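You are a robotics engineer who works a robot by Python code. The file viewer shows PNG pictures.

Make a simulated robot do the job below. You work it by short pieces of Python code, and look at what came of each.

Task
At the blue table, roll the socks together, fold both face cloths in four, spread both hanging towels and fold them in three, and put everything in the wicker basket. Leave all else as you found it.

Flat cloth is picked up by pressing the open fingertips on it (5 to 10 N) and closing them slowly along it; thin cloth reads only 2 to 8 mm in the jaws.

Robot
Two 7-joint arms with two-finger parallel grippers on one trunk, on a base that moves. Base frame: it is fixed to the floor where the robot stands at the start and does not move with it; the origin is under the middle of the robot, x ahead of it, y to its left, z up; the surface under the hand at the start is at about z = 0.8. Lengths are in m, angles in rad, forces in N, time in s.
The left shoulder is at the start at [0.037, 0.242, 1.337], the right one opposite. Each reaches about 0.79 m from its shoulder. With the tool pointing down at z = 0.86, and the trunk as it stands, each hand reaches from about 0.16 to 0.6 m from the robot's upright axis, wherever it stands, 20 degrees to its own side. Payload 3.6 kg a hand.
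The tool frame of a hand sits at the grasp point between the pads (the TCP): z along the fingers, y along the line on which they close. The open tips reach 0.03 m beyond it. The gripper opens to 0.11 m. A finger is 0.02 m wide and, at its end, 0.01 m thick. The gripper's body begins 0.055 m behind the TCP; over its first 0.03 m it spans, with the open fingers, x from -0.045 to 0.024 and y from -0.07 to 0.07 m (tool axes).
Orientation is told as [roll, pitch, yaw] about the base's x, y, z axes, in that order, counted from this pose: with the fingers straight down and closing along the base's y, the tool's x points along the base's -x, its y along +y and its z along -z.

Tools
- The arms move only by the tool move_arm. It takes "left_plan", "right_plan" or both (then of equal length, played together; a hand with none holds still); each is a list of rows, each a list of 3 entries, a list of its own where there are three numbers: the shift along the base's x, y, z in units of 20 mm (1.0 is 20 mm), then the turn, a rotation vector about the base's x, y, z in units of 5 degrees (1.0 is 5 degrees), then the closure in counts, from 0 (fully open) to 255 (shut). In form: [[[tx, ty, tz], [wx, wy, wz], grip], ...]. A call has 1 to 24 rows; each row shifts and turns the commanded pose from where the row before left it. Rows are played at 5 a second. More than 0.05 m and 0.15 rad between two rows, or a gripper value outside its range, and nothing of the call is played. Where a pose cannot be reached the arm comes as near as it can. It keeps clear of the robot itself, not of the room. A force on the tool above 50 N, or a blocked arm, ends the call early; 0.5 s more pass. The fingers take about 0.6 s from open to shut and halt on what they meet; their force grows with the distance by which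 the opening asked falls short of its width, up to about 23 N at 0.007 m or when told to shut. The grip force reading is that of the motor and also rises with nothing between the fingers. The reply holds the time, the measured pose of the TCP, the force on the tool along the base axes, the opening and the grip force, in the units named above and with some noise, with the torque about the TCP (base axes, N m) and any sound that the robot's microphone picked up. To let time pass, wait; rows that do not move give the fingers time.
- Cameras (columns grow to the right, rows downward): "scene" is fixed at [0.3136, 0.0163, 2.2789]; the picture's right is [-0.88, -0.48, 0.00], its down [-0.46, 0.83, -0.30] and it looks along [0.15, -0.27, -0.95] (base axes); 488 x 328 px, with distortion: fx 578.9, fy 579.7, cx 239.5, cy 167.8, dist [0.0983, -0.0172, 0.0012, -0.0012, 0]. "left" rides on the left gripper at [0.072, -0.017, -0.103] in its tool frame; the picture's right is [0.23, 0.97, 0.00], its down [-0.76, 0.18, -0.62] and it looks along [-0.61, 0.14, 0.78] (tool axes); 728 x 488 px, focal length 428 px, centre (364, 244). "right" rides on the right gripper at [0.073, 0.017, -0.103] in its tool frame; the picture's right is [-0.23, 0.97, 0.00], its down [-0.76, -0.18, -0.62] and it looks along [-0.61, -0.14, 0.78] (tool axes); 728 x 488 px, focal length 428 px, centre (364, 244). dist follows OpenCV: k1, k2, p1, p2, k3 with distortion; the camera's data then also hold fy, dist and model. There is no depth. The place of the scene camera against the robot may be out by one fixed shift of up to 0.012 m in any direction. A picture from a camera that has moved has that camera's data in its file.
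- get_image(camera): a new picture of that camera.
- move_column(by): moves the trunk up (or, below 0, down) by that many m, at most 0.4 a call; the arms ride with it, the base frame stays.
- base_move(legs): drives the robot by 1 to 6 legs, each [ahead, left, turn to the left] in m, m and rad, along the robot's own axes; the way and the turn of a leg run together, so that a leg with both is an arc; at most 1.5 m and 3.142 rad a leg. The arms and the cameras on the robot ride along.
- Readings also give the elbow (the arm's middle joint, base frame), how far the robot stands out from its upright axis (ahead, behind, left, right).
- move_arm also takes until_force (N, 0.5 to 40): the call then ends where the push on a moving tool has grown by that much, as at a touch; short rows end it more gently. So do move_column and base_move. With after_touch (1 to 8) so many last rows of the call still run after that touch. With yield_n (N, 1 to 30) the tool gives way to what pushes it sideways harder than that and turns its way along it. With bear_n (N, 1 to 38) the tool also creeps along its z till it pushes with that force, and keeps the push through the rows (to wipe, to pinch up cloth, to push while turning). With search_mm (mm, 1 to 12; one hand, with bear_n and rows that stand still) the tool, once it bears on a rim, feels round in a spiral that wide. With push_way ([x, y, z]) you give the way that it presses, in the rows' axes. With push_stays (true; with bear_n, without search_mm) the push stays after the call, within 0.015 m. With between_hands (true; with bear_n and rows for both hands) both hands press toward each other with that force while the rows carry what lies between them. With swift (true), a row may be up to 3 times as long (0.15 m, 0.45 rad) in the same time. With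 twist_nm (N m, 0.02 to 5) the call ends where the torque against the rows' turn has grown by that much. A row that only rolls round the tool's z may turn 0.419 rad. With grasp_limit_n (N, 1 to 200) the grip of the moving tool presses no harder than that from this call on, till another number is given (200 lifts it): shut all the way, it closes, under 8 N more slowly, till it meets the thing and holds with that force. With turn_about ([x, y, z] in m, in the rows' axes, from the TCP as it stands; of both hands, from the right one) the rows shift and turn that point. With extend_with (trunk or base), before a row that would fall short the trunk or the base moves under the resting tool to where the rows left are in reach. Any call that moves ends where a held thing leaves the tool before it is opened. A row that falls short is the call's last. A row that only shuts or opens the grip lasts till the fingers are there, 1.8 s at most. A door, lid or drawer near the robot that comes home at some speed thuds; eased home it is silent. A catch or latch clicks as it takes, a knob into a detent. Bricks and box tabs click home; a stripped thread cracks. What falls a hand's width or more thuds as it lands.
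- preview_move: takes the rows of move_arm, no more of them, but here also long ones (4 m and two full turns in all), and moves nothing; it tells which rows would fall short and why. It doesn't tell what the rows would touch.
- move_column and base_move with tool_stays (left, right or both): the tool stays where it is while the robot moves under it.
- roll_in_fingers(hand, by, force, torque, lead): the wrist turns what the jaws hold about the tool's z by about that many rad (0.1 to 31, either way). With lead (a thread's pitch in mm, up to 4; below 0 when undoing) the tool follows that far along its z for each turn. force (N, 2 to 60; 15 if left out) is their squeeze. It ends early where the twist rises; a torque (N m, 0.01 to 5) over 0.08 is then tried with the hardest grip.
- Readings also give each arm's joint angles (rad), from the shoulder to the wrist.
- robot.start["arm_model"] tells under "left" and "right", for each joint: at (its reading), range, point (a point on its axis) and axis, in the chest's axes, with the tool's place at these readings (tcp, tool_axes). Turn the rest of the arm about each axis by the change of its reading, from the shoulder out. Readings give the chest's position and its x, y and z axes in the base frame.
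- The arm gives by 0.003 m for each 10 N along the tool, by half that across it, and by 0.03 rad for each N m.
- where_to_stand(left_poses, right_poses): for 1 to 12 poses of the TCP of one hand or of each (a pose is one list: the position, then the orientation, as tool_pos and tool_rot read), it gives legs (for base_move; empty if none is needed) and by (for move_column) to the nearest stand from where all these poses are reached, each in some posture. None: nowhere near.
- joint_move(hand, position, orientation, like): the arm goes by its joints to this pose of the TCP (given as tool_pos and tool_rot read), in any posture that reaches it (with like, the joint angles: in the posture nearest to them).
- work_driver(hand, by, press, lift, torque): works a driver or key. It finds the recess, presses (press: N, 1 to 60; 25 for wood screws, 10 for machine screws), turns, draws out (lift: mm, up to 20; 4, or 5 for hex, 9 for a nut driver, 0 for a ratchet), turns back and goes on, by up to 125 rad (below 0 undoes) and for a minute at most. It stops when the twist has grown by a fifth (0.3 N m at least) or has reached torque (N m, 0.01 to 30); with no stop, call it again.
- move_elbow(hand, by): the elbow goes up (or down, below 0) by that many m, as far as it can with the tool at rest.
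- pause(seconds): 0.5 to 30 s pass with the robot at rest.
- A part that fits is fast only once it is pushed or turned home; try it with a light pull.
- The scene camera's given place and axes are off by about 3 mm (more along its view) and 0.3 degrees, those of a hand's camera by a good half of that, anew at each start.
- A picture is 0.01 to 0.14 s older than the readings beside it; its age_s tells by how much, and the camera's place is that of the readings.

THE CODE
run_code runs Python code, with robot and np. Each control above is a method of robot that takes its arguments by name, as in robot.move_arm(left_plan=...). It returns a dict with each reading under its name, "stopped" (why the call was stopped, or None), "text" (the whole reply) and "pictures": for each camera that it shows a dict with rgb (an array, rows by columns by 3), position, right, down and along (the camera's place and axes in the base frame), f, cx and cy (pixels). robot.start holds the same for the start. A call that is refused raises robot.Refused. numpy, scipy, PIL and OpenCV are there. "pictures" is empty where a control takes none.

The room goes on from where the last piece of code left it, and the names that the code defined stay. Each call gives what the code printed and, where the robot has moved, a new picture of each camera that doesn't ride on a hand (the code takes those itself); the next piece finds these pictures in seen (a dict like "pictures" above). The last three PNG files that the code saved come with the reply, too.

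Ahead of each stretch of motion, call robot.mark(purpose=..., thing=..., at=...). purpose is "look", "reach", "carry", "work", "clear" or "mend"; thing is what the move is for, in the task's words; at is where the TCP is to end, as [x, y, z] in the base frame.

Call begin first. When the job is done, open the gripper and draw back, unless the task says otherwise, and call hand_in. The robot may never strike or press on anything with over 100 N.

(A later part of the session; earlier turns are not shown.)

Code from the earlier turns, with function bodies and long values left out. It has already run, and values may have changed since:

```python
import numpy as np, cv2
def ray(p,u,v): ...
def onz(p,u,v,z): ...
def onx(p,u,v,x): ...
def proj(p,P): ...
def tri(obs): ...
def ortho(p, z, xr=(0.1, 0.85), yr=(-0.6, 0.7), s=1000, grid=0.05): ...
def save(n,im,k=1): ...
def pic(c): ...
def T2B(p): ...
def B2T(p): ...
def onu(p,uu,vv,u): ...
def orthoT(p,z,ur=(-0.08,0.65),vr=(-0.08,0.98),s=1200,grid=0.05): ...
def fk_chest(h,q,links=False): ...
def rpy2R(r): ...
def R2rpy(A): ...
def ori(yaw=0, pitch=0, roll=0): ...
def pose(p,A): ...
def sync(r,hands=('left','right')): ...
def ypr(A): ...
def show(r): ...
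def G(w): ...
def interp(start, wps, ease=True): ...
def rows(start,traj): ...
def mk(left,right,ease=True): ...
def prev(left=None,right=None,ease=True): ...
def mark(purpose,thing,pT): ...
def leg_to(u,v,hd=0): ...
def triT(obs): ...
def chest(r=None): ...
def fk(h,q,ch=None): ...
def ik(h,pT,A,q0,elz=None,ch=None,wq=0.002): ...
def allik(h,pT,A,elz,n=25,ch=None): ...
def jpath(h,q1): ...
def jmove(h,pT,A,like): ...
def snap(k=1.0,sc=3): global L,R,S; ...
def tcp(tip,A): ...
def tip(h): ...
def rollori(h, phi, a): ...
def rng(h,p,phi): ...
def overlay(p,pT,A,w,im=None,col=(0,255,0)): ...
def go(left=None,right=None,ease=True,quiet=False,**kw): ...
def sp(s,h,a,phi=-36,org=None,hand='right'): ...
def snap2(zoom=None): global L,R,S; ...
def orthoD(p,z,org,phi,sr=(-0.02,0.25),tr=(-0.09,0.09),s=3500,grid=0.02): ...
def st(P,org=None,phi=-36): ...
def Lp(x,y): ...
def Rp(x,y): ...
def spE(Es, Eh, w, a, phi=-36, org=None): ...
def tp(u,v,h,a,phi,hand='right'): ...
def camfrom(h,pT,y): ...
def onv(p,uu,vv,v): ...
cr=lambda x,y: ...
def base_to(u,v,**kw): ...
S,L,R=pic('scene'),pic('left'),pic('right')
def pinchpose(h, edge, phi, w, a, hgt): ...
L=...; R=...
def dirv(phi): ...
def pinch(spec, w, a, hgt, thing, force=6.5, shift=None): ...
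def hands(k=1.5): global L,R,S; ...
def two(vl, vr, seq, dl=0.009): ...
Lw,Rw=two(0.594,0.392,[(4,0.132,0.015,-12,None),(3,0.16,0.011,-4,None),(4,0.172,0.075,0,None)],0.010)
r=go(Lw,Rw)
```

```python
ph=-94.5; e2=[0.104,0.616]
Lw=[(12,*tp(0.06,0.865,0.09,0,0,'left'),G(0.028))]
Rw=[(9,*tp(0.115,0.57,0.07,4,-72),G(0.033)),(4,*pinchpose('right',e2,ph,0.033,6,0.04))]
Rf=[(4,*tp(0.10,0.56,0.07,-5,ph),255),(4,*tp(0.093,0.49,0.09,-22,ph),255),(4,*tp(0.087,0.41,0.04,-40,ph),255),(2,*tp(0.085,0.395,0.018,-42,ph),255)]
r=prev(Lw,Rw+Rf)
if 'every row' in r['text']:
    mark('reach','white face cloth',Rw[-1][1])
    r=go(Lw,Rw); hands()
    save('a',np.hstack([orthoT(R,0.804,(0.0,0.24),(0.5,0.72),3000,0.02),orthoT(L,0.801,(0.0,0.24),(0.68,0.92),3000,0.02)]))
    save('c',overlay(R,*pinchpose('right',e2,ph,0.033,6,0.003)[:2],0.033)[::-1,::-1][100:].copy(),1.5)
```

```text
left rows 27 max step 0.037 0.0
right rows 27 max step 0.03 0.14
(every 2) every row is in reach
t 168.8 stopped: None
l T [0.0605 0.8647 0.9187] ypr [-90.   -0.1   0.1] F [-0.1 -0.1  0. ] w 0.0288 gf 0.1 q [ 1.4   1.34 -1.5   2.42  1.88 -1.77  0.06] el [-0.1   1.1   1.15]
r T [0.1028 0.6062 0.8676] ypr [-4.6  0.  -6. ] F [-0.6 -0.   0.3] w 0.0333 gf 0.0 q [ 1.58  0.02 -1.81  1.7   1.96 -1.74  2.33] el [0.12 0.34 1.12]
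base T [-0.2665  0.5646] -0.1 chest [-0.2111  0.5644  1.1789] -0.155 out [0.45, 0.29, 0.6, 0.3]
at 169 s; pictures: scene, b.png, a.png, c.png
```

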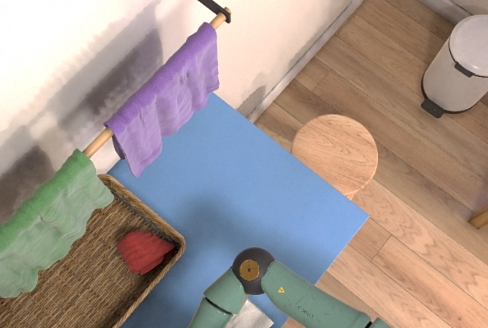

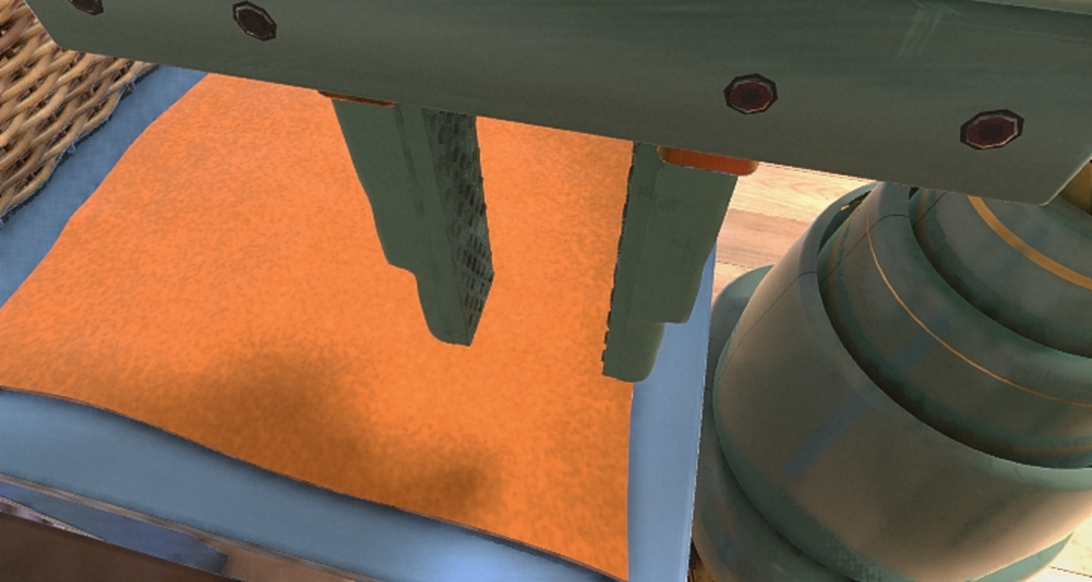

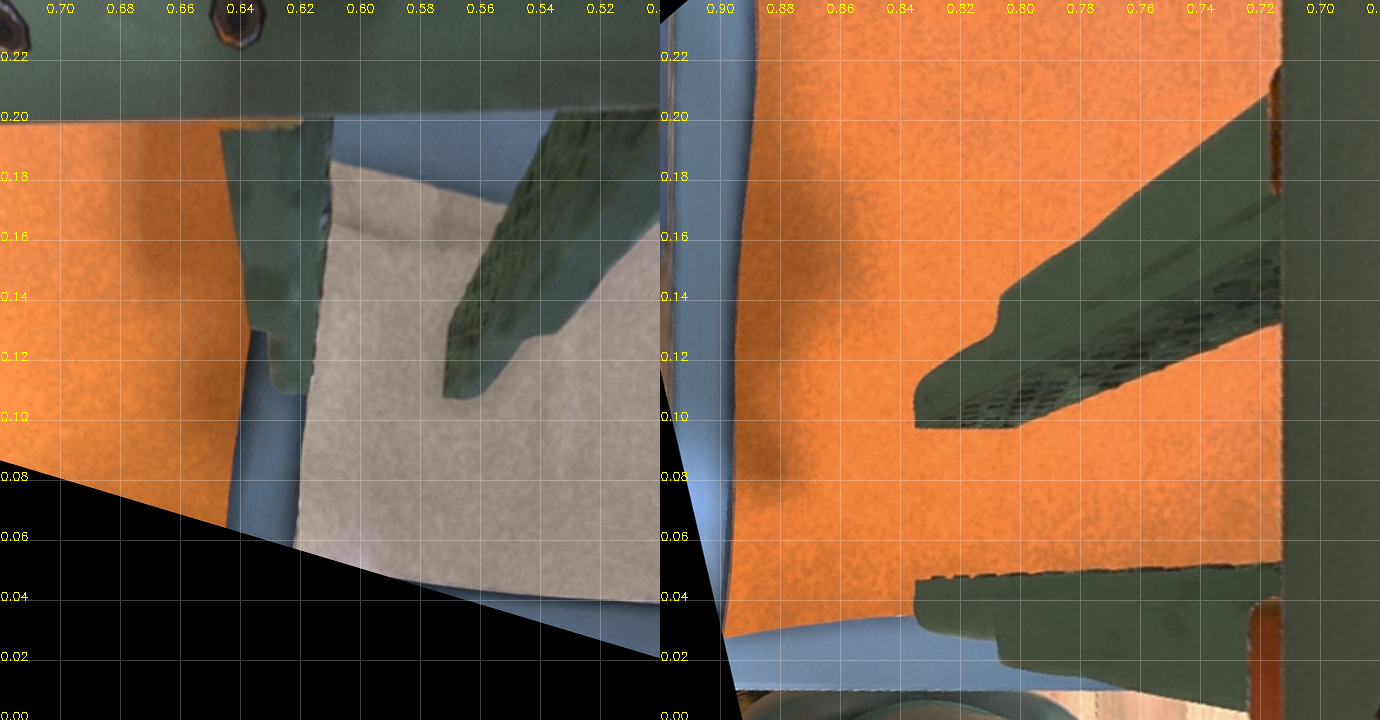

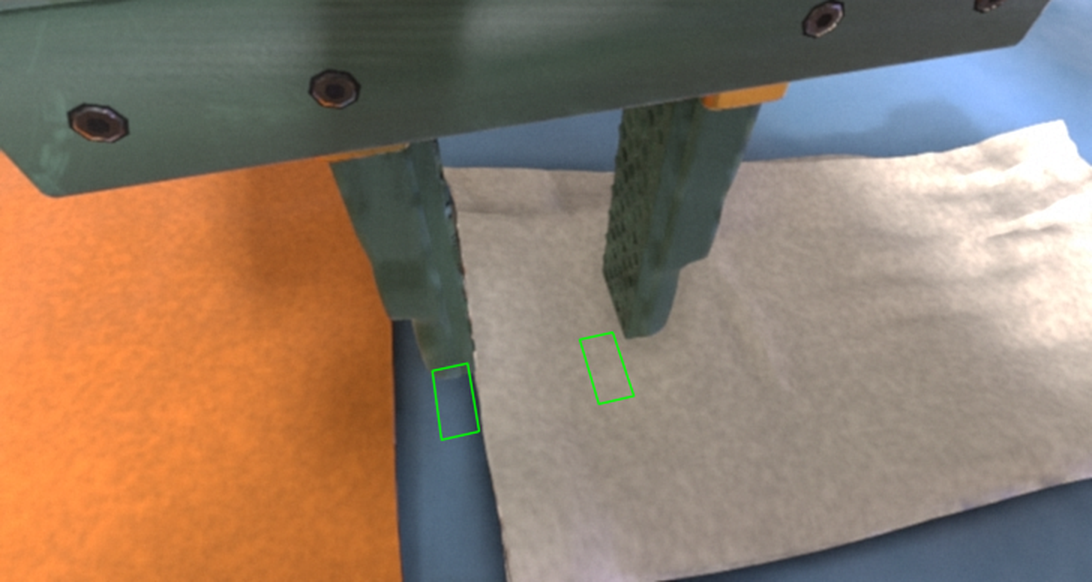

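```python
e2=[0.113,0.6165]
r=pinch({'right':(e2,ph)},0.033,6,0.006,'white face cloth')
print(tip('right'))
Rw=[(3,*tp(0.109,0.575,0.05,-2,ph),255),(4,*tp(0.103,0.51,0.088,-20,ph),255)]
mark('work','white face cloth',Rw[-1][1])
r=go(right=Rw); hands()
save('a',np.hstack([orthoT(p,0.804,(-0.02,0.24),(0.33,0.66),2200,0.02) for p in (R,S)]))
```

```text
t 172.2 stopped: None
l T [0.0603 0.8648 0.9187] ypr [-90.   -0.1   0.1] F [-0.1 -0.1  0. ] w 0.0288 gf 0.1 q [ 1.4   1.34 -1.5   2.42  1.88 -1.77  0.06] el [-0.1   1.1   1.15]
r T [0.1103 0.5927 0.8327] ypr [-4.6  0.1 -6. ] F [0.3 1.7 6. ] w 0.0062 gf 6.0 q [ 1.51  0.06 -1.85  1.67  1.86 -1.7   2.27] el [0.11 0.33 1.1 ]
base T [-0.2665  0.5646] -0.1 chest [-0.2116  0.5646  1.1789] -0.155 out [0.45, 0.29, 0.6, 0.3]
[0.1101 0.5895 0.8029]
t 174.2 stopped: None
l T [0.0604 0.8648 0.9186] ypr [-89.9  -0.1   0.1] F [ 0.  -0.1  0. ] w 0.0288 gf 0.1 q [ 1.4   1.34 -1.5   2.42  1.88 -1.77  0.06] el [-0.1   1.1   1.15]
r T [0.1023 0.4987 0.9124] ypr [-4.2  0.2 19.9] F [-0.3  0.4 -0.1] w 0.0062 gf 5.3 q [ 1.48  0.69 -1.61  2.22  1.68 -1.4   2.02] el [0.06 0.15 1.11]
base T [-0.2665  0.5646] -0.1 chest [-0.2112  0.5646  1.1789] -0.155 out [0.42, 0.29, 0.6, 0.48]
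at 174 s; pictures: scene, b.png, c.png, a.png
```

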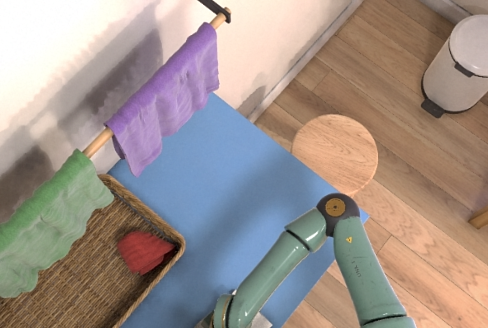

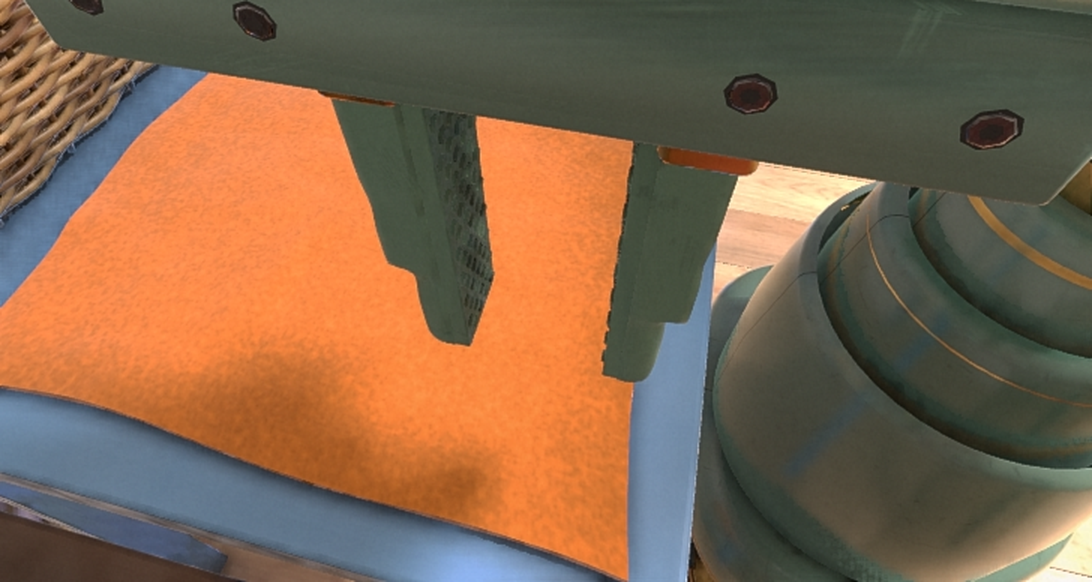

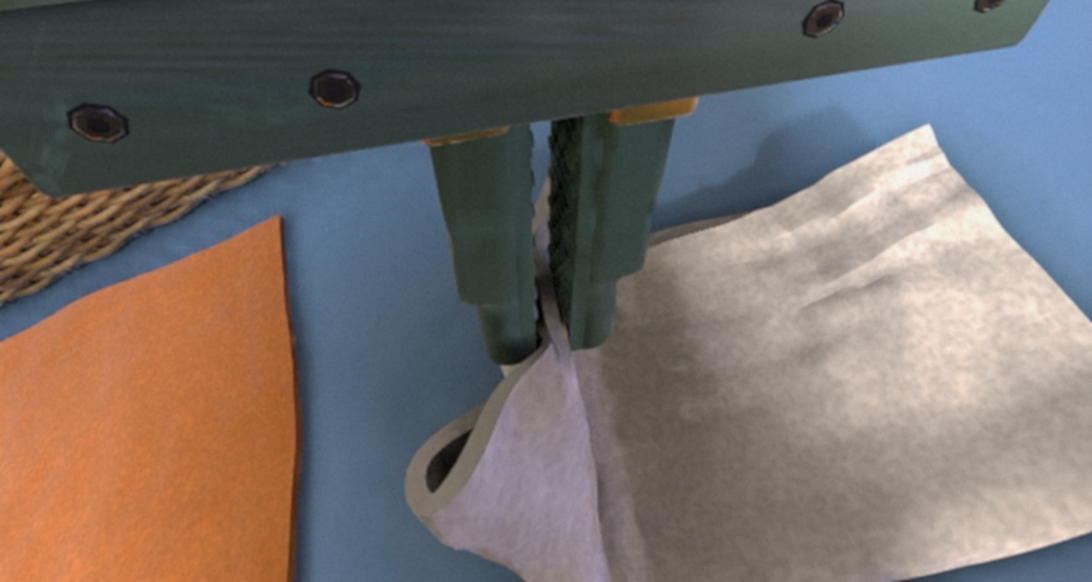

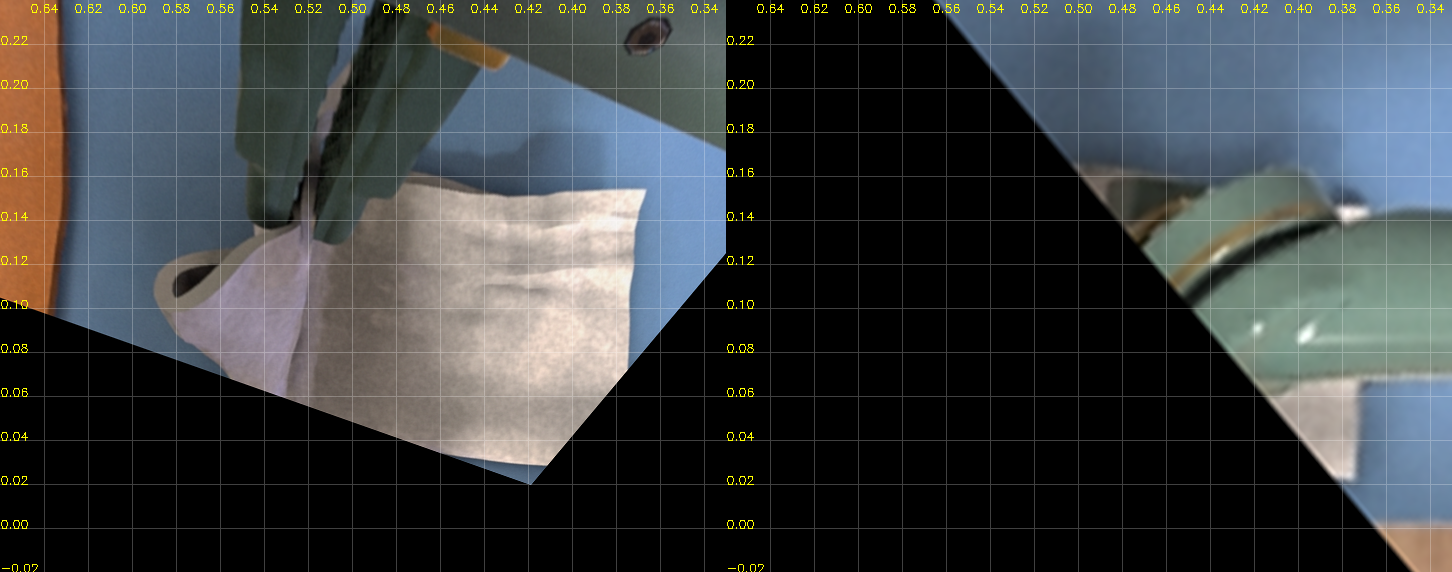

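```python
Rw=[(3,*tp(0.096,0.455,0.075,-36,ph),255),(3,*tp(0.091,0.412,0.042,-45,ph),255),(2,*tp(0.089,0.396,0.021,-47,ph),255)]
r=prev(right=Rw)
mark('work','white face cloth',Rw[-1][1])
r=go(right=Rw); hands()
save('a',orthoT(S,0.81,(-0.02,0.24),(0.25,0.56),3000,0.02))
```

```text
right rows 8 max step 0.026 0.093
(every 1) every row is in reach
t 177.2 stopped: None
l T [0.0603 0.8646 0.9187] ypr [-90.   -0.1   0.1] F [ 0.1 -0.2  0.1] w 0.0288 gf 0.0 q [ 1.4   1.34 -1.5   2.42  1.88 -1.77  0.06] el [-0.1   1.1   1.15]
r T [0.087  0.3744 0.8393] ypr [-4.4  0.4 47. ] F [-0.7 -0.   0.1] w 0.0059 gf 6.0 q [ 0.97  1.25 -1.46  2.1   1.95 -0.66  0.69] el [-0.1   0.04  1.09]
base T [-0.2665  0.5646] -0.1 chest [-0.2113  0.5643  1.1789] -0.155 out [0.4, 0.29, 0.6, 0.6]
at 177 s; pictures: scene, b.png, c.png, a.png
```

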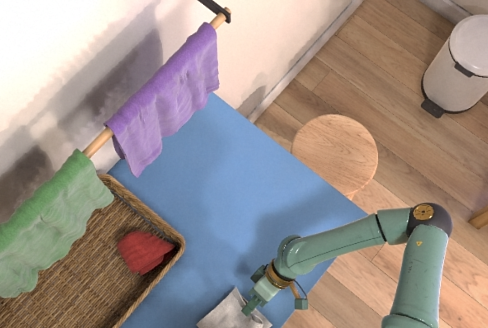

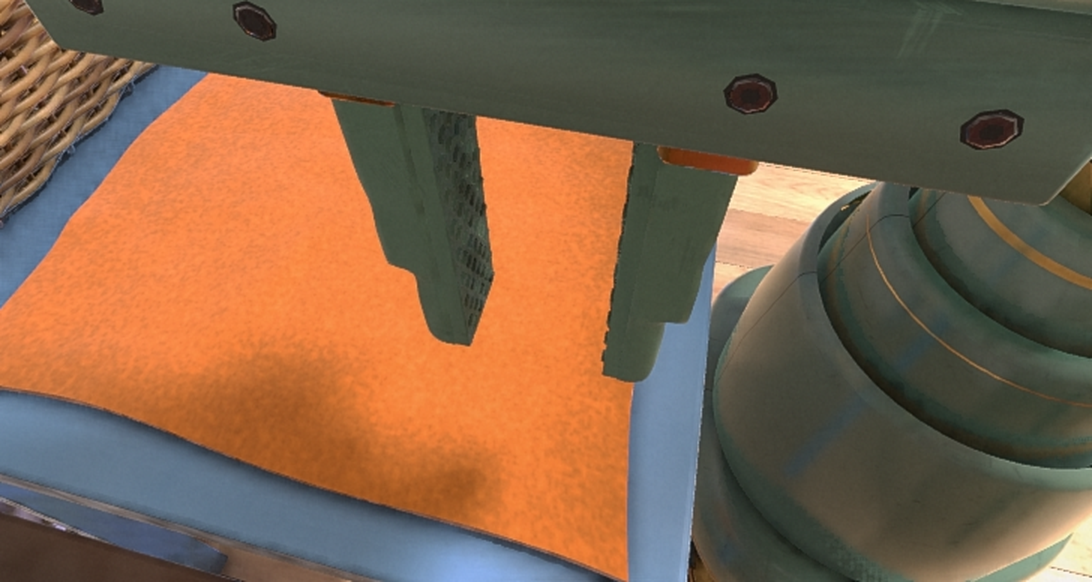

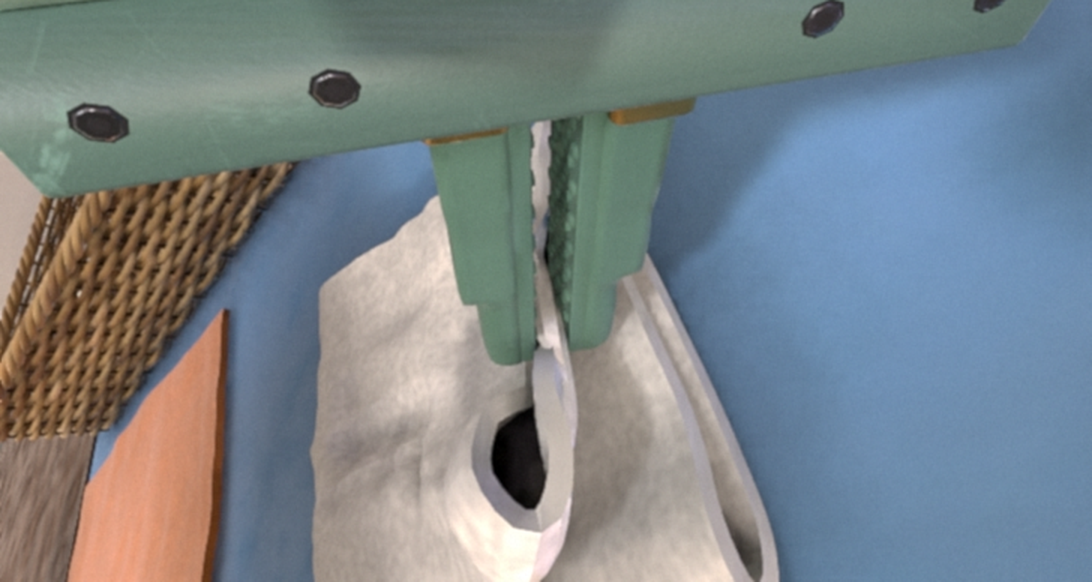

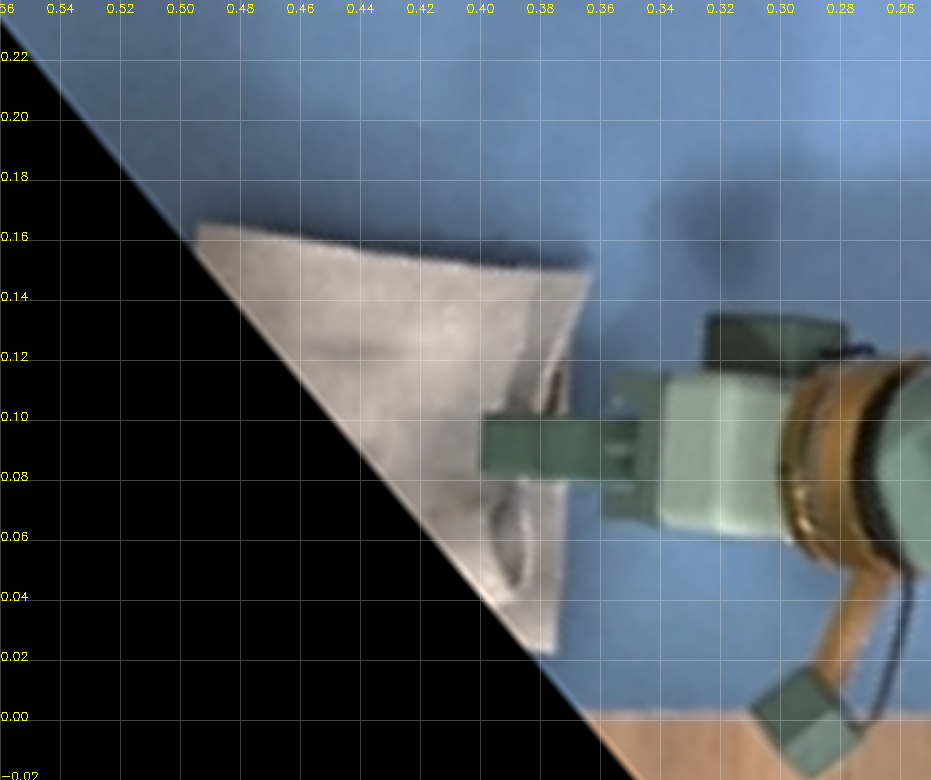

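```python
Rw=[(3,*tp(0.089,0.400,0.029,-44,ph),G(0.022)),(4,*tp(0.088,0.386,0.024,-16,ph),None),(3,*tp(0.086,0.358,0.018,-8,ph),None),(3,*tp(0.09,0.352,0.07,-4,ph),None),(6,*tp(0.09,0.41,0.13,0,-52),G(0.028))]
r=prev(right=Rw)
mark('clear','white face cloth',Rw[-1][1])
r=go(right=Rw); hands()
save('a',np.hstack([orthoT(p,0.81,(-0.02,0.24),(0.3,0.56),2600,0.02) for p in (R,S)]))
```

```text
right rows 19 max step 0.022 0.124
(every 1) every row is in reach
t 181.6 stopped: None
l T [0.0604 0.8645 0.9187] ypr [-90.   -0.1   0.1] F [-0.   0.1  0.2] w 0.0288 gf 0.0 q [ 1.4   1.34 -1.5   2.42  1.88 -1.77  0.06] el [-0.1   1.1   1.15]
r T [0.0902 0.4103 0.9585] ypr [38.4 -0.2  0.1] F [-0.3 -0.1 -0.1] w 0.028 gf 0.1 q [ 1.63  0.78 -1.57  2.31  2.09 -1.91  1.47] el [0.05 0.12 1.15]
base T [-0.2665  0.5646] -0.1 chest [-0.2113  0.5643  1.1789] -0.155 out [0.42, 0.29, 0.6, 0.5]
at 182 s; pictures: scene, b.png, c.png, a.png
```

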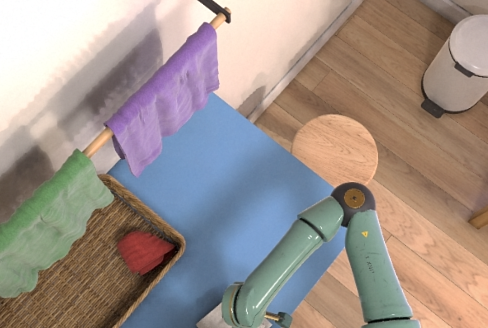

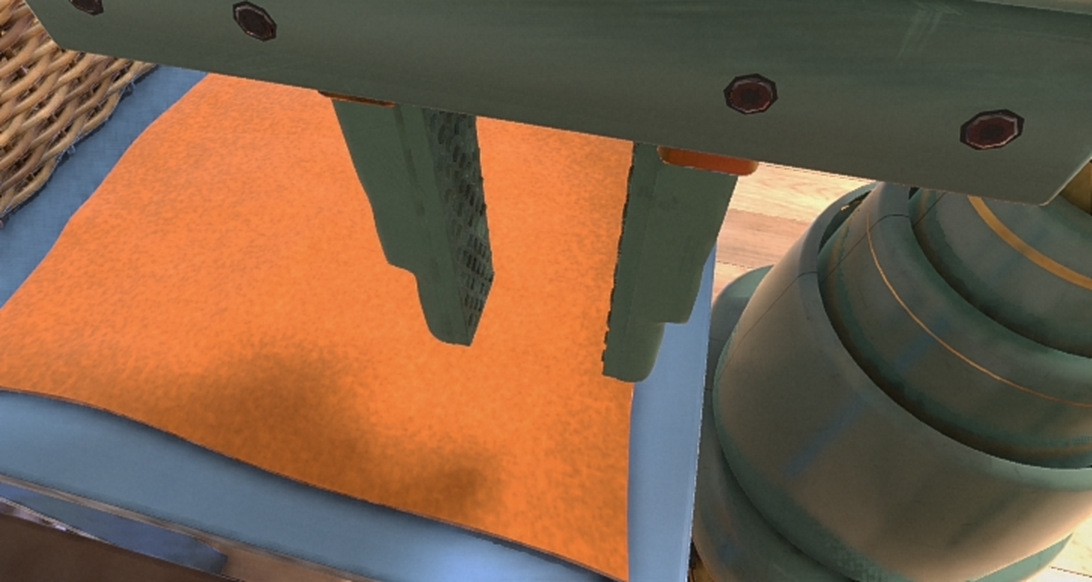

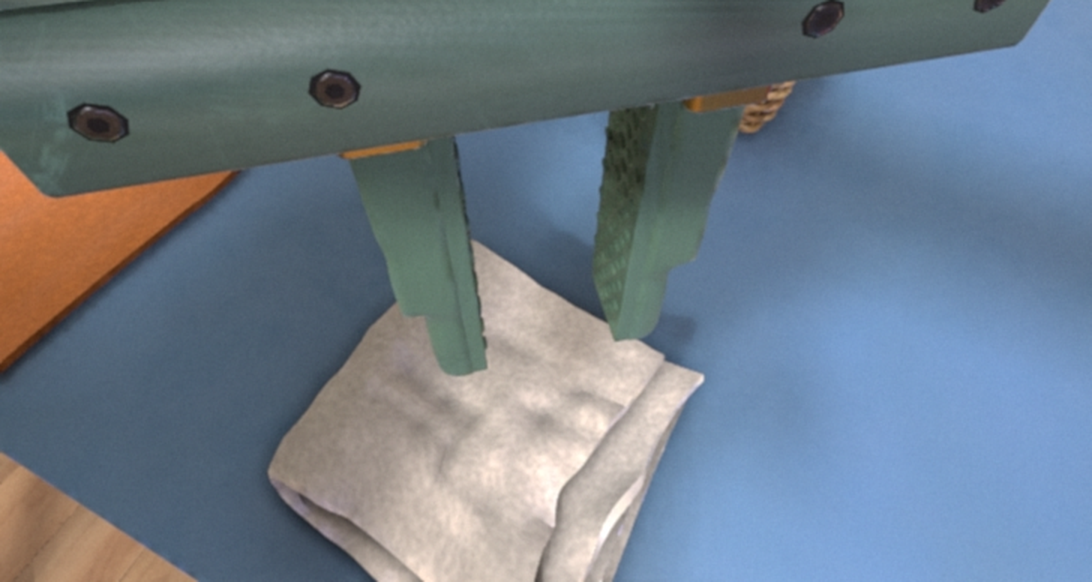

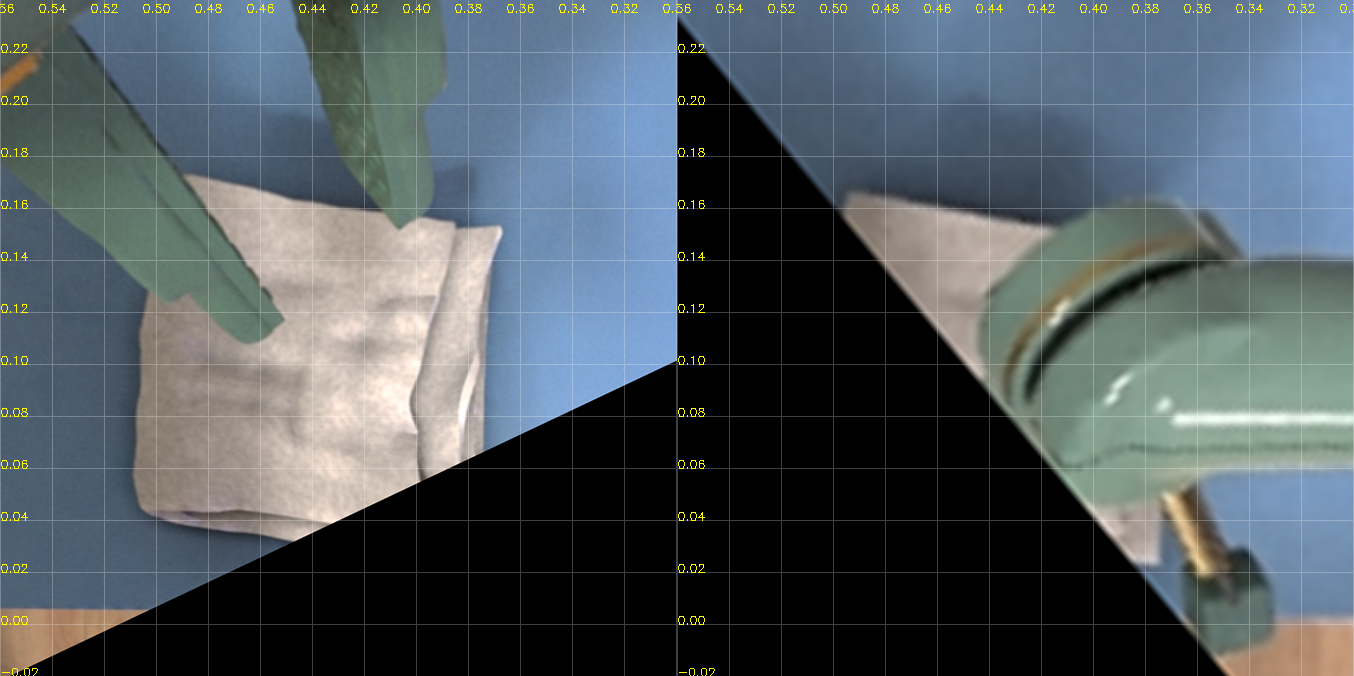

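```python
eL,eR=[0.0305,0.876],[0.024,0.671]
Lw=[(11,*pinchpose('left',eL,0,0.028,3,0.03))]
Rw=[(7,*tp(0.055,0.62,0.09,1,-10),G(0.028)),(4,*pinchpose('right',eR,0,0.028,3,0.03))]
r=prev(Lw,Rw)
if 'every row' in r['text']:
    mark('reach','orange face cloth',Rw[-1][1])
    r=go(Lw,Rw); L,R=pic('left'),pic('right')
    save('a',np.hstack([overlay(L,*pinchpose('left',eL,0,0.028,3,0.002)[:2],0.028)[:330,150:580],overlay(R,*pinchpose('right',eR,0,0.028,3,0.002)[:2],0.028)[:330,150:580]]),1.8)
    save('b',np.hstack([orthoT(L,0.801,(-0.02,0.2),(0.76,0.94),3500,0.02),orthoT(R,0.801,(-0.02,0.2),(0.6,0.78),3500,0.02)]))
```

```text
left rows 11 max step 0.009 0.005
right rows 11 max step 0.042 0.105
(every 1) every row is in reach
t 184.3 stopped: None
l T [0.04   0.8755 0.859 ] ypr [-90.1  -0.    3.4] F [-0.1 -0.  -0.1] w 0.0288 gf 0.1 q [ 1.21  1.39 -1.57  2.43  1.5  -1.53 -0.01] el [-0.12  1.11  1.13]
r T [0.0334 0.6717 0.858 ] ypr [90.1 -0.1 -2.7] F [-0.4 -0.2  0.2] w 0.028 gf 0.1 q [ 1.34 -0.12 -1.69  1.75  1.77 -1.94  0.96] el [0.09 0.39 1.06]
base T [-0.2665  0.5646] -0.1 chest [-0.2114  0.5646  1.1792] -0.155 out [0.43, 0.29, 0.61, 0.3]
at 184 s; pictures: scene, a.png, b.png
```

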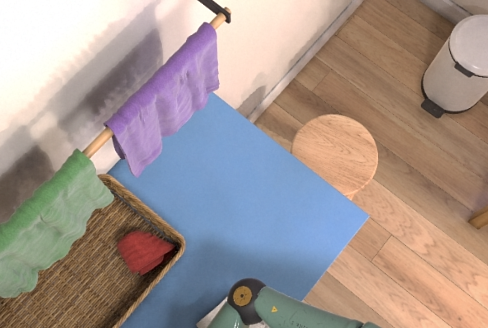

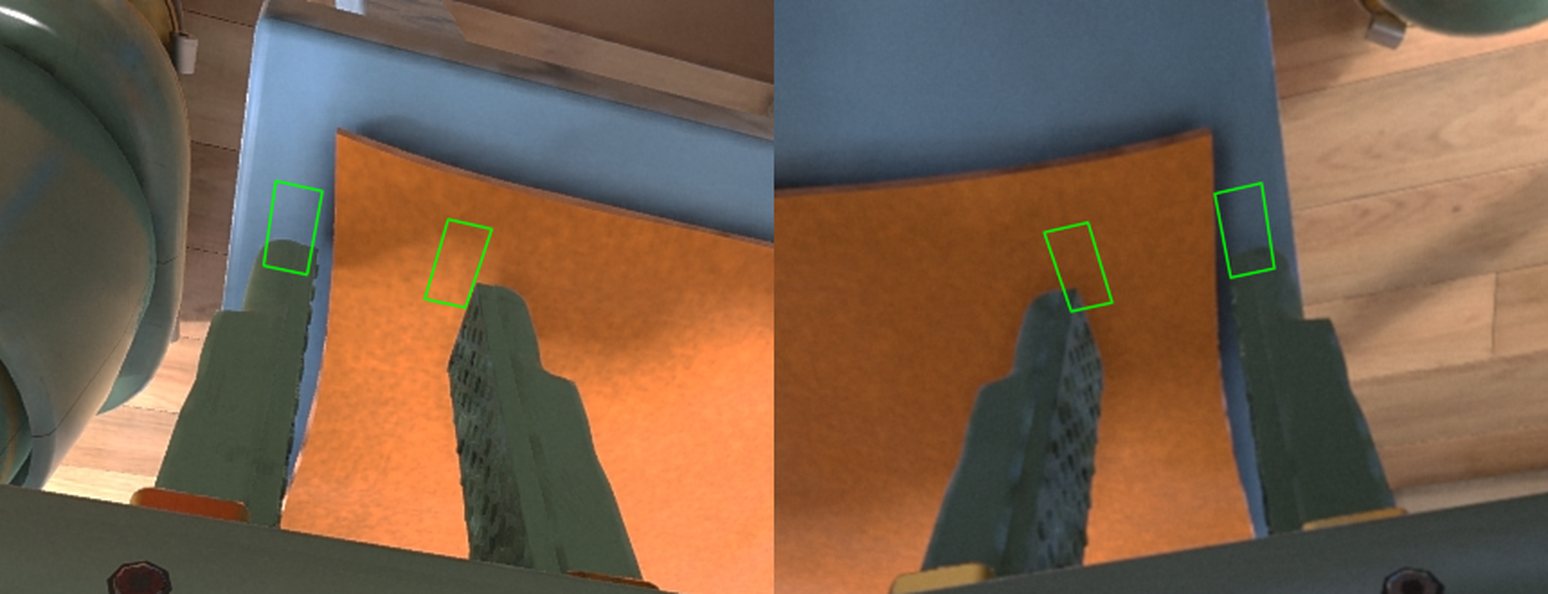

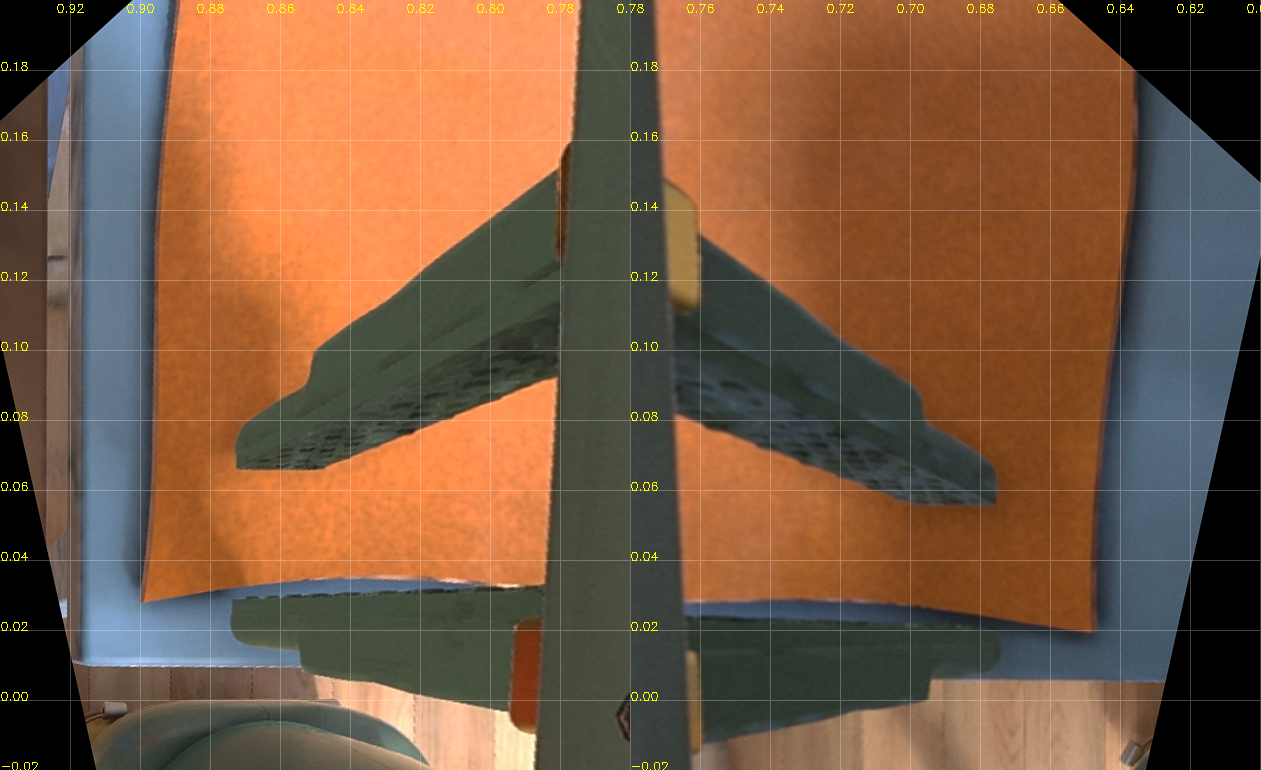

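```python
eL,eR=[0.0315,0.876],[0.0225,0.671]
r=pinch({'left':(eL,0),'right':(eR,0)},0.028,3,0.004,'orange face cloth')
def two2(seq,dl=0.009,sp_=0.203):
    return ([(n,*tp(u+dl,v+sp_,h,a,0,'left'),g) for n,u,v,h,a,g in seq],[(n,*tp(u,v,h,a,0,'right'),g) for n,u,v,h,a,g in seq])
Lw,Rw=two2([(4,0.04,0.665,0.06,-6,255),(4,0.03,0.625,0.125,-16,255),(3,0.022,0.60,0.148,-20,255)])
r=prev(Lw,Rw)
if 'every row' in r['text']:
    mark('work','orange face cloth',Rw[-1][1])
    r=go(Lw,Rw); hands()
    save('a',np.hstack([orthoT(p,0.802,(-0.02,0.24),(0.52,0.9),2000,0.02) for p in (L,R)]))
```

```text
t 188.0 stopped: None
l T [0.0522 0.8755 0.8318] ypr [-89.8  -0.    3.5] F [-2.2 -0.8  7.1] w 0.0045 gf 23.0 q [ 1.16  1.33 -1.59  2.34  1.43 -1.47 -0.04] el [-0.11  1.1   1.12]
r T [0.0431 0.6719 0.8307] ypr [90.3  0.3 -2.9] F [-1.8 -0.2  6.6] w 0.0042 gf 22.7 q [ 1.27 -0.11 -1.7   1.69  1.67 -1.9   0.87] el [0.08 0.39 1.04]
base T [-0.2665  0.5646] -0.1 chest [-0.2123  0.5642  1.1791] -0.154 out [0.42, 0.29, 0.6, 0.3]
left rows 11 max step 0.021 0.044
right rows 11 max step 0.021 0.044
(every 1) every row is in reach
t 190.7 stopped: None
l T [0.0428 0.8032 0.9725] ypr [-90.1   0.1 -20. ] F [-0.1 -0.7  0.3] w 0.0042 gf 23.4 q [ 1.63  1.06 -1.55  2.29  2.51 -2.05  0.36] el [-0.02  1.07  1.16]
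r T [0.0337 0.6007 0.9729] ypr [89.9 -0.2 20. ] F [-0.1  0.9  0.2] w 0.0039 gf 22.8 q [ 1.55  0.13 -1.48  1.88  2.42 -1.98  0.85] el [0.12 0.31 1.12]
base T [-0.2665  0.5646] -0.1 chest [-0.211   0.5648  1.1785] -0.155 out [0.45, 0.29, 0.56, 0.31]
at 191 s; pictures: scene, b.png, c.png, a.png
```

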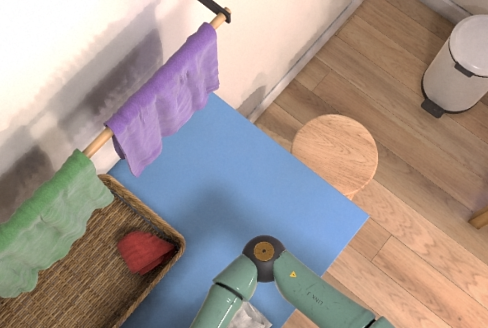

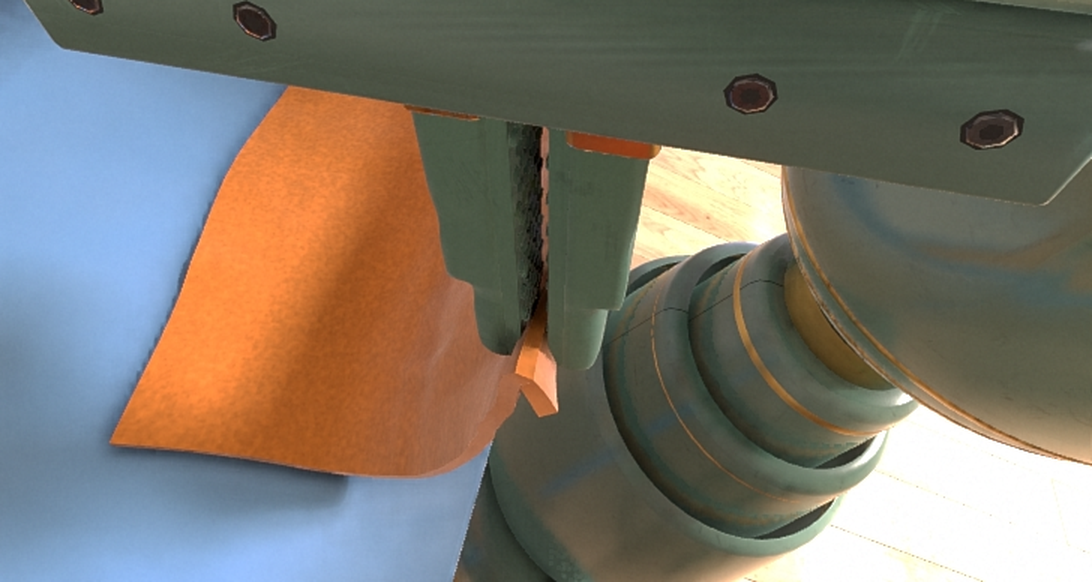

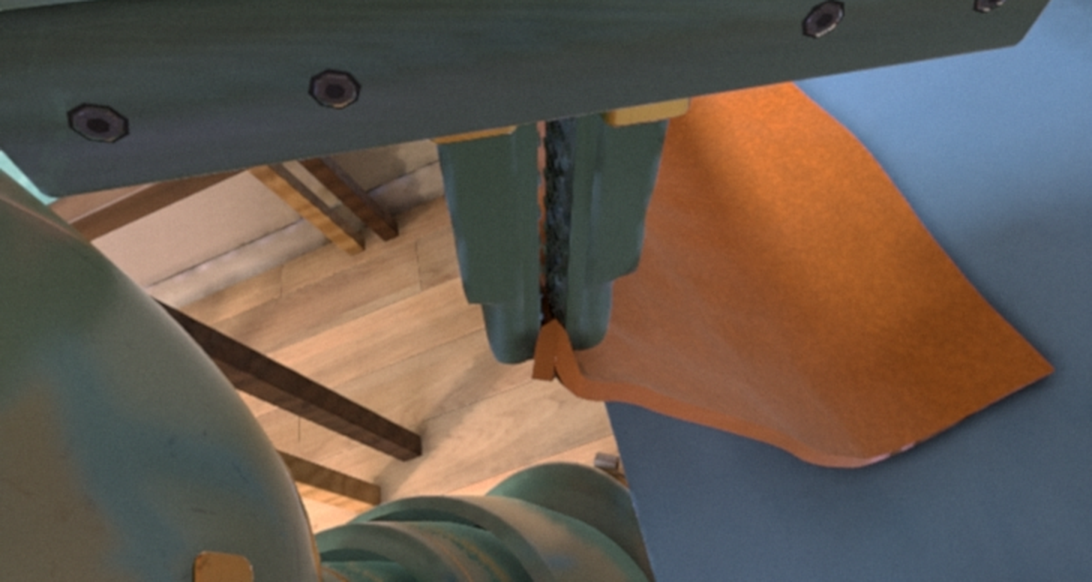

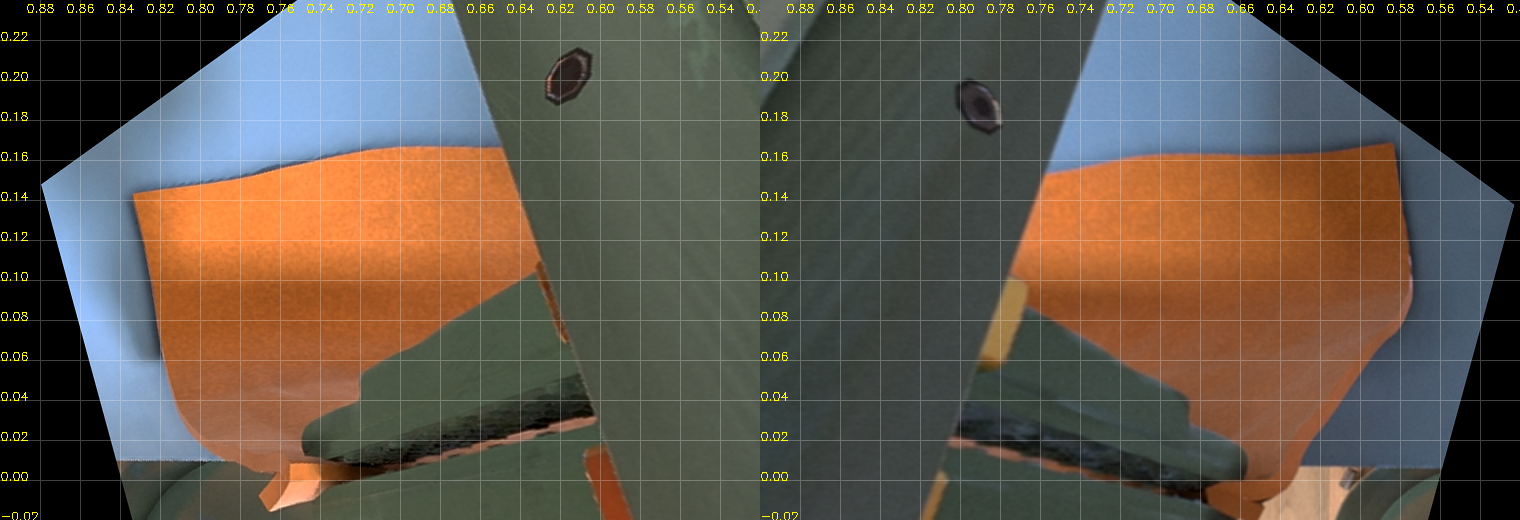

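```python
def rel(h,end,phi,seq): 
    d=dirv(phi); return [(n,*tp(end[0]+s*d[0],end[1]+s*d[1],hh,a,phi,h),g) for n,s,hh,a,g in seq]
seq=[(3,-0.093,0.105,-26,255),(3,-0.051,0.074,-34,255),(3,-0.015,0.038,-38,255),(3,0,0.017,-39,255),(3,-0.004,0.024,-37,G(0.02)),(4,0.009,0.018,-12,None),(3,0.037,0.0135,-4,None),(4,0.045,0.075,0,None)]
Lw=rel('left',[0.125,0.8065],7,seq); Rw=rel('right',[0.1445,0.6045],7,seq)
r=prev(Lw,Rw)
if 'every row' in r['text']:
    mark('work','orange face cloth',Rw[3][1])
    r=go(Lw[:4],Rw[:4],quiet=True); Lm,Rm_=pic('left'),pic('right')
    mark('clear','orange face cloth',Rw[-1][1])
    r=go(Lw[4:],Rw[4:]); hands()
    save('a',np.hstack([orthoT(p,0.804,(-0.02,0.24),(0.52,0.9),2000,0.02) for p in (L,R)]))
```

```text
left rows 26 max step 0.021 0.109
right rows 26 max step 0.022 0.109
(every 2) every row is in reach
t 197.4 stopped: None
l T [0.1692 0.8123 0.9022] ypr [-83.2  -0.3  -0.3] F [-0.   0.1  0. ] w 0.0199 gf 0.0 q [ 1.41  0.96 -1.46  2.    1.93 -1.84  0.17] el [0.   1.05 1.12]
r T [0.1903 0.6089 0.9021] ypr [97.1 -0.4 -0. ] F [-0.2  0.1  0. ] w 0.0202 gf 0.1 q [ 1.42  0.06 -1.45  1.47  1.92 -2.01  0.35] el [0.11 0.33 1.08]
base T [-0.2665  0.5646] -0.1 chest [-0.2112  0.5645  1.1793] -0.155 out [0.52, 0.29, 0.55, 0.3]
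at 197 s; pictures: scene, b.png, c.png, a.png
```

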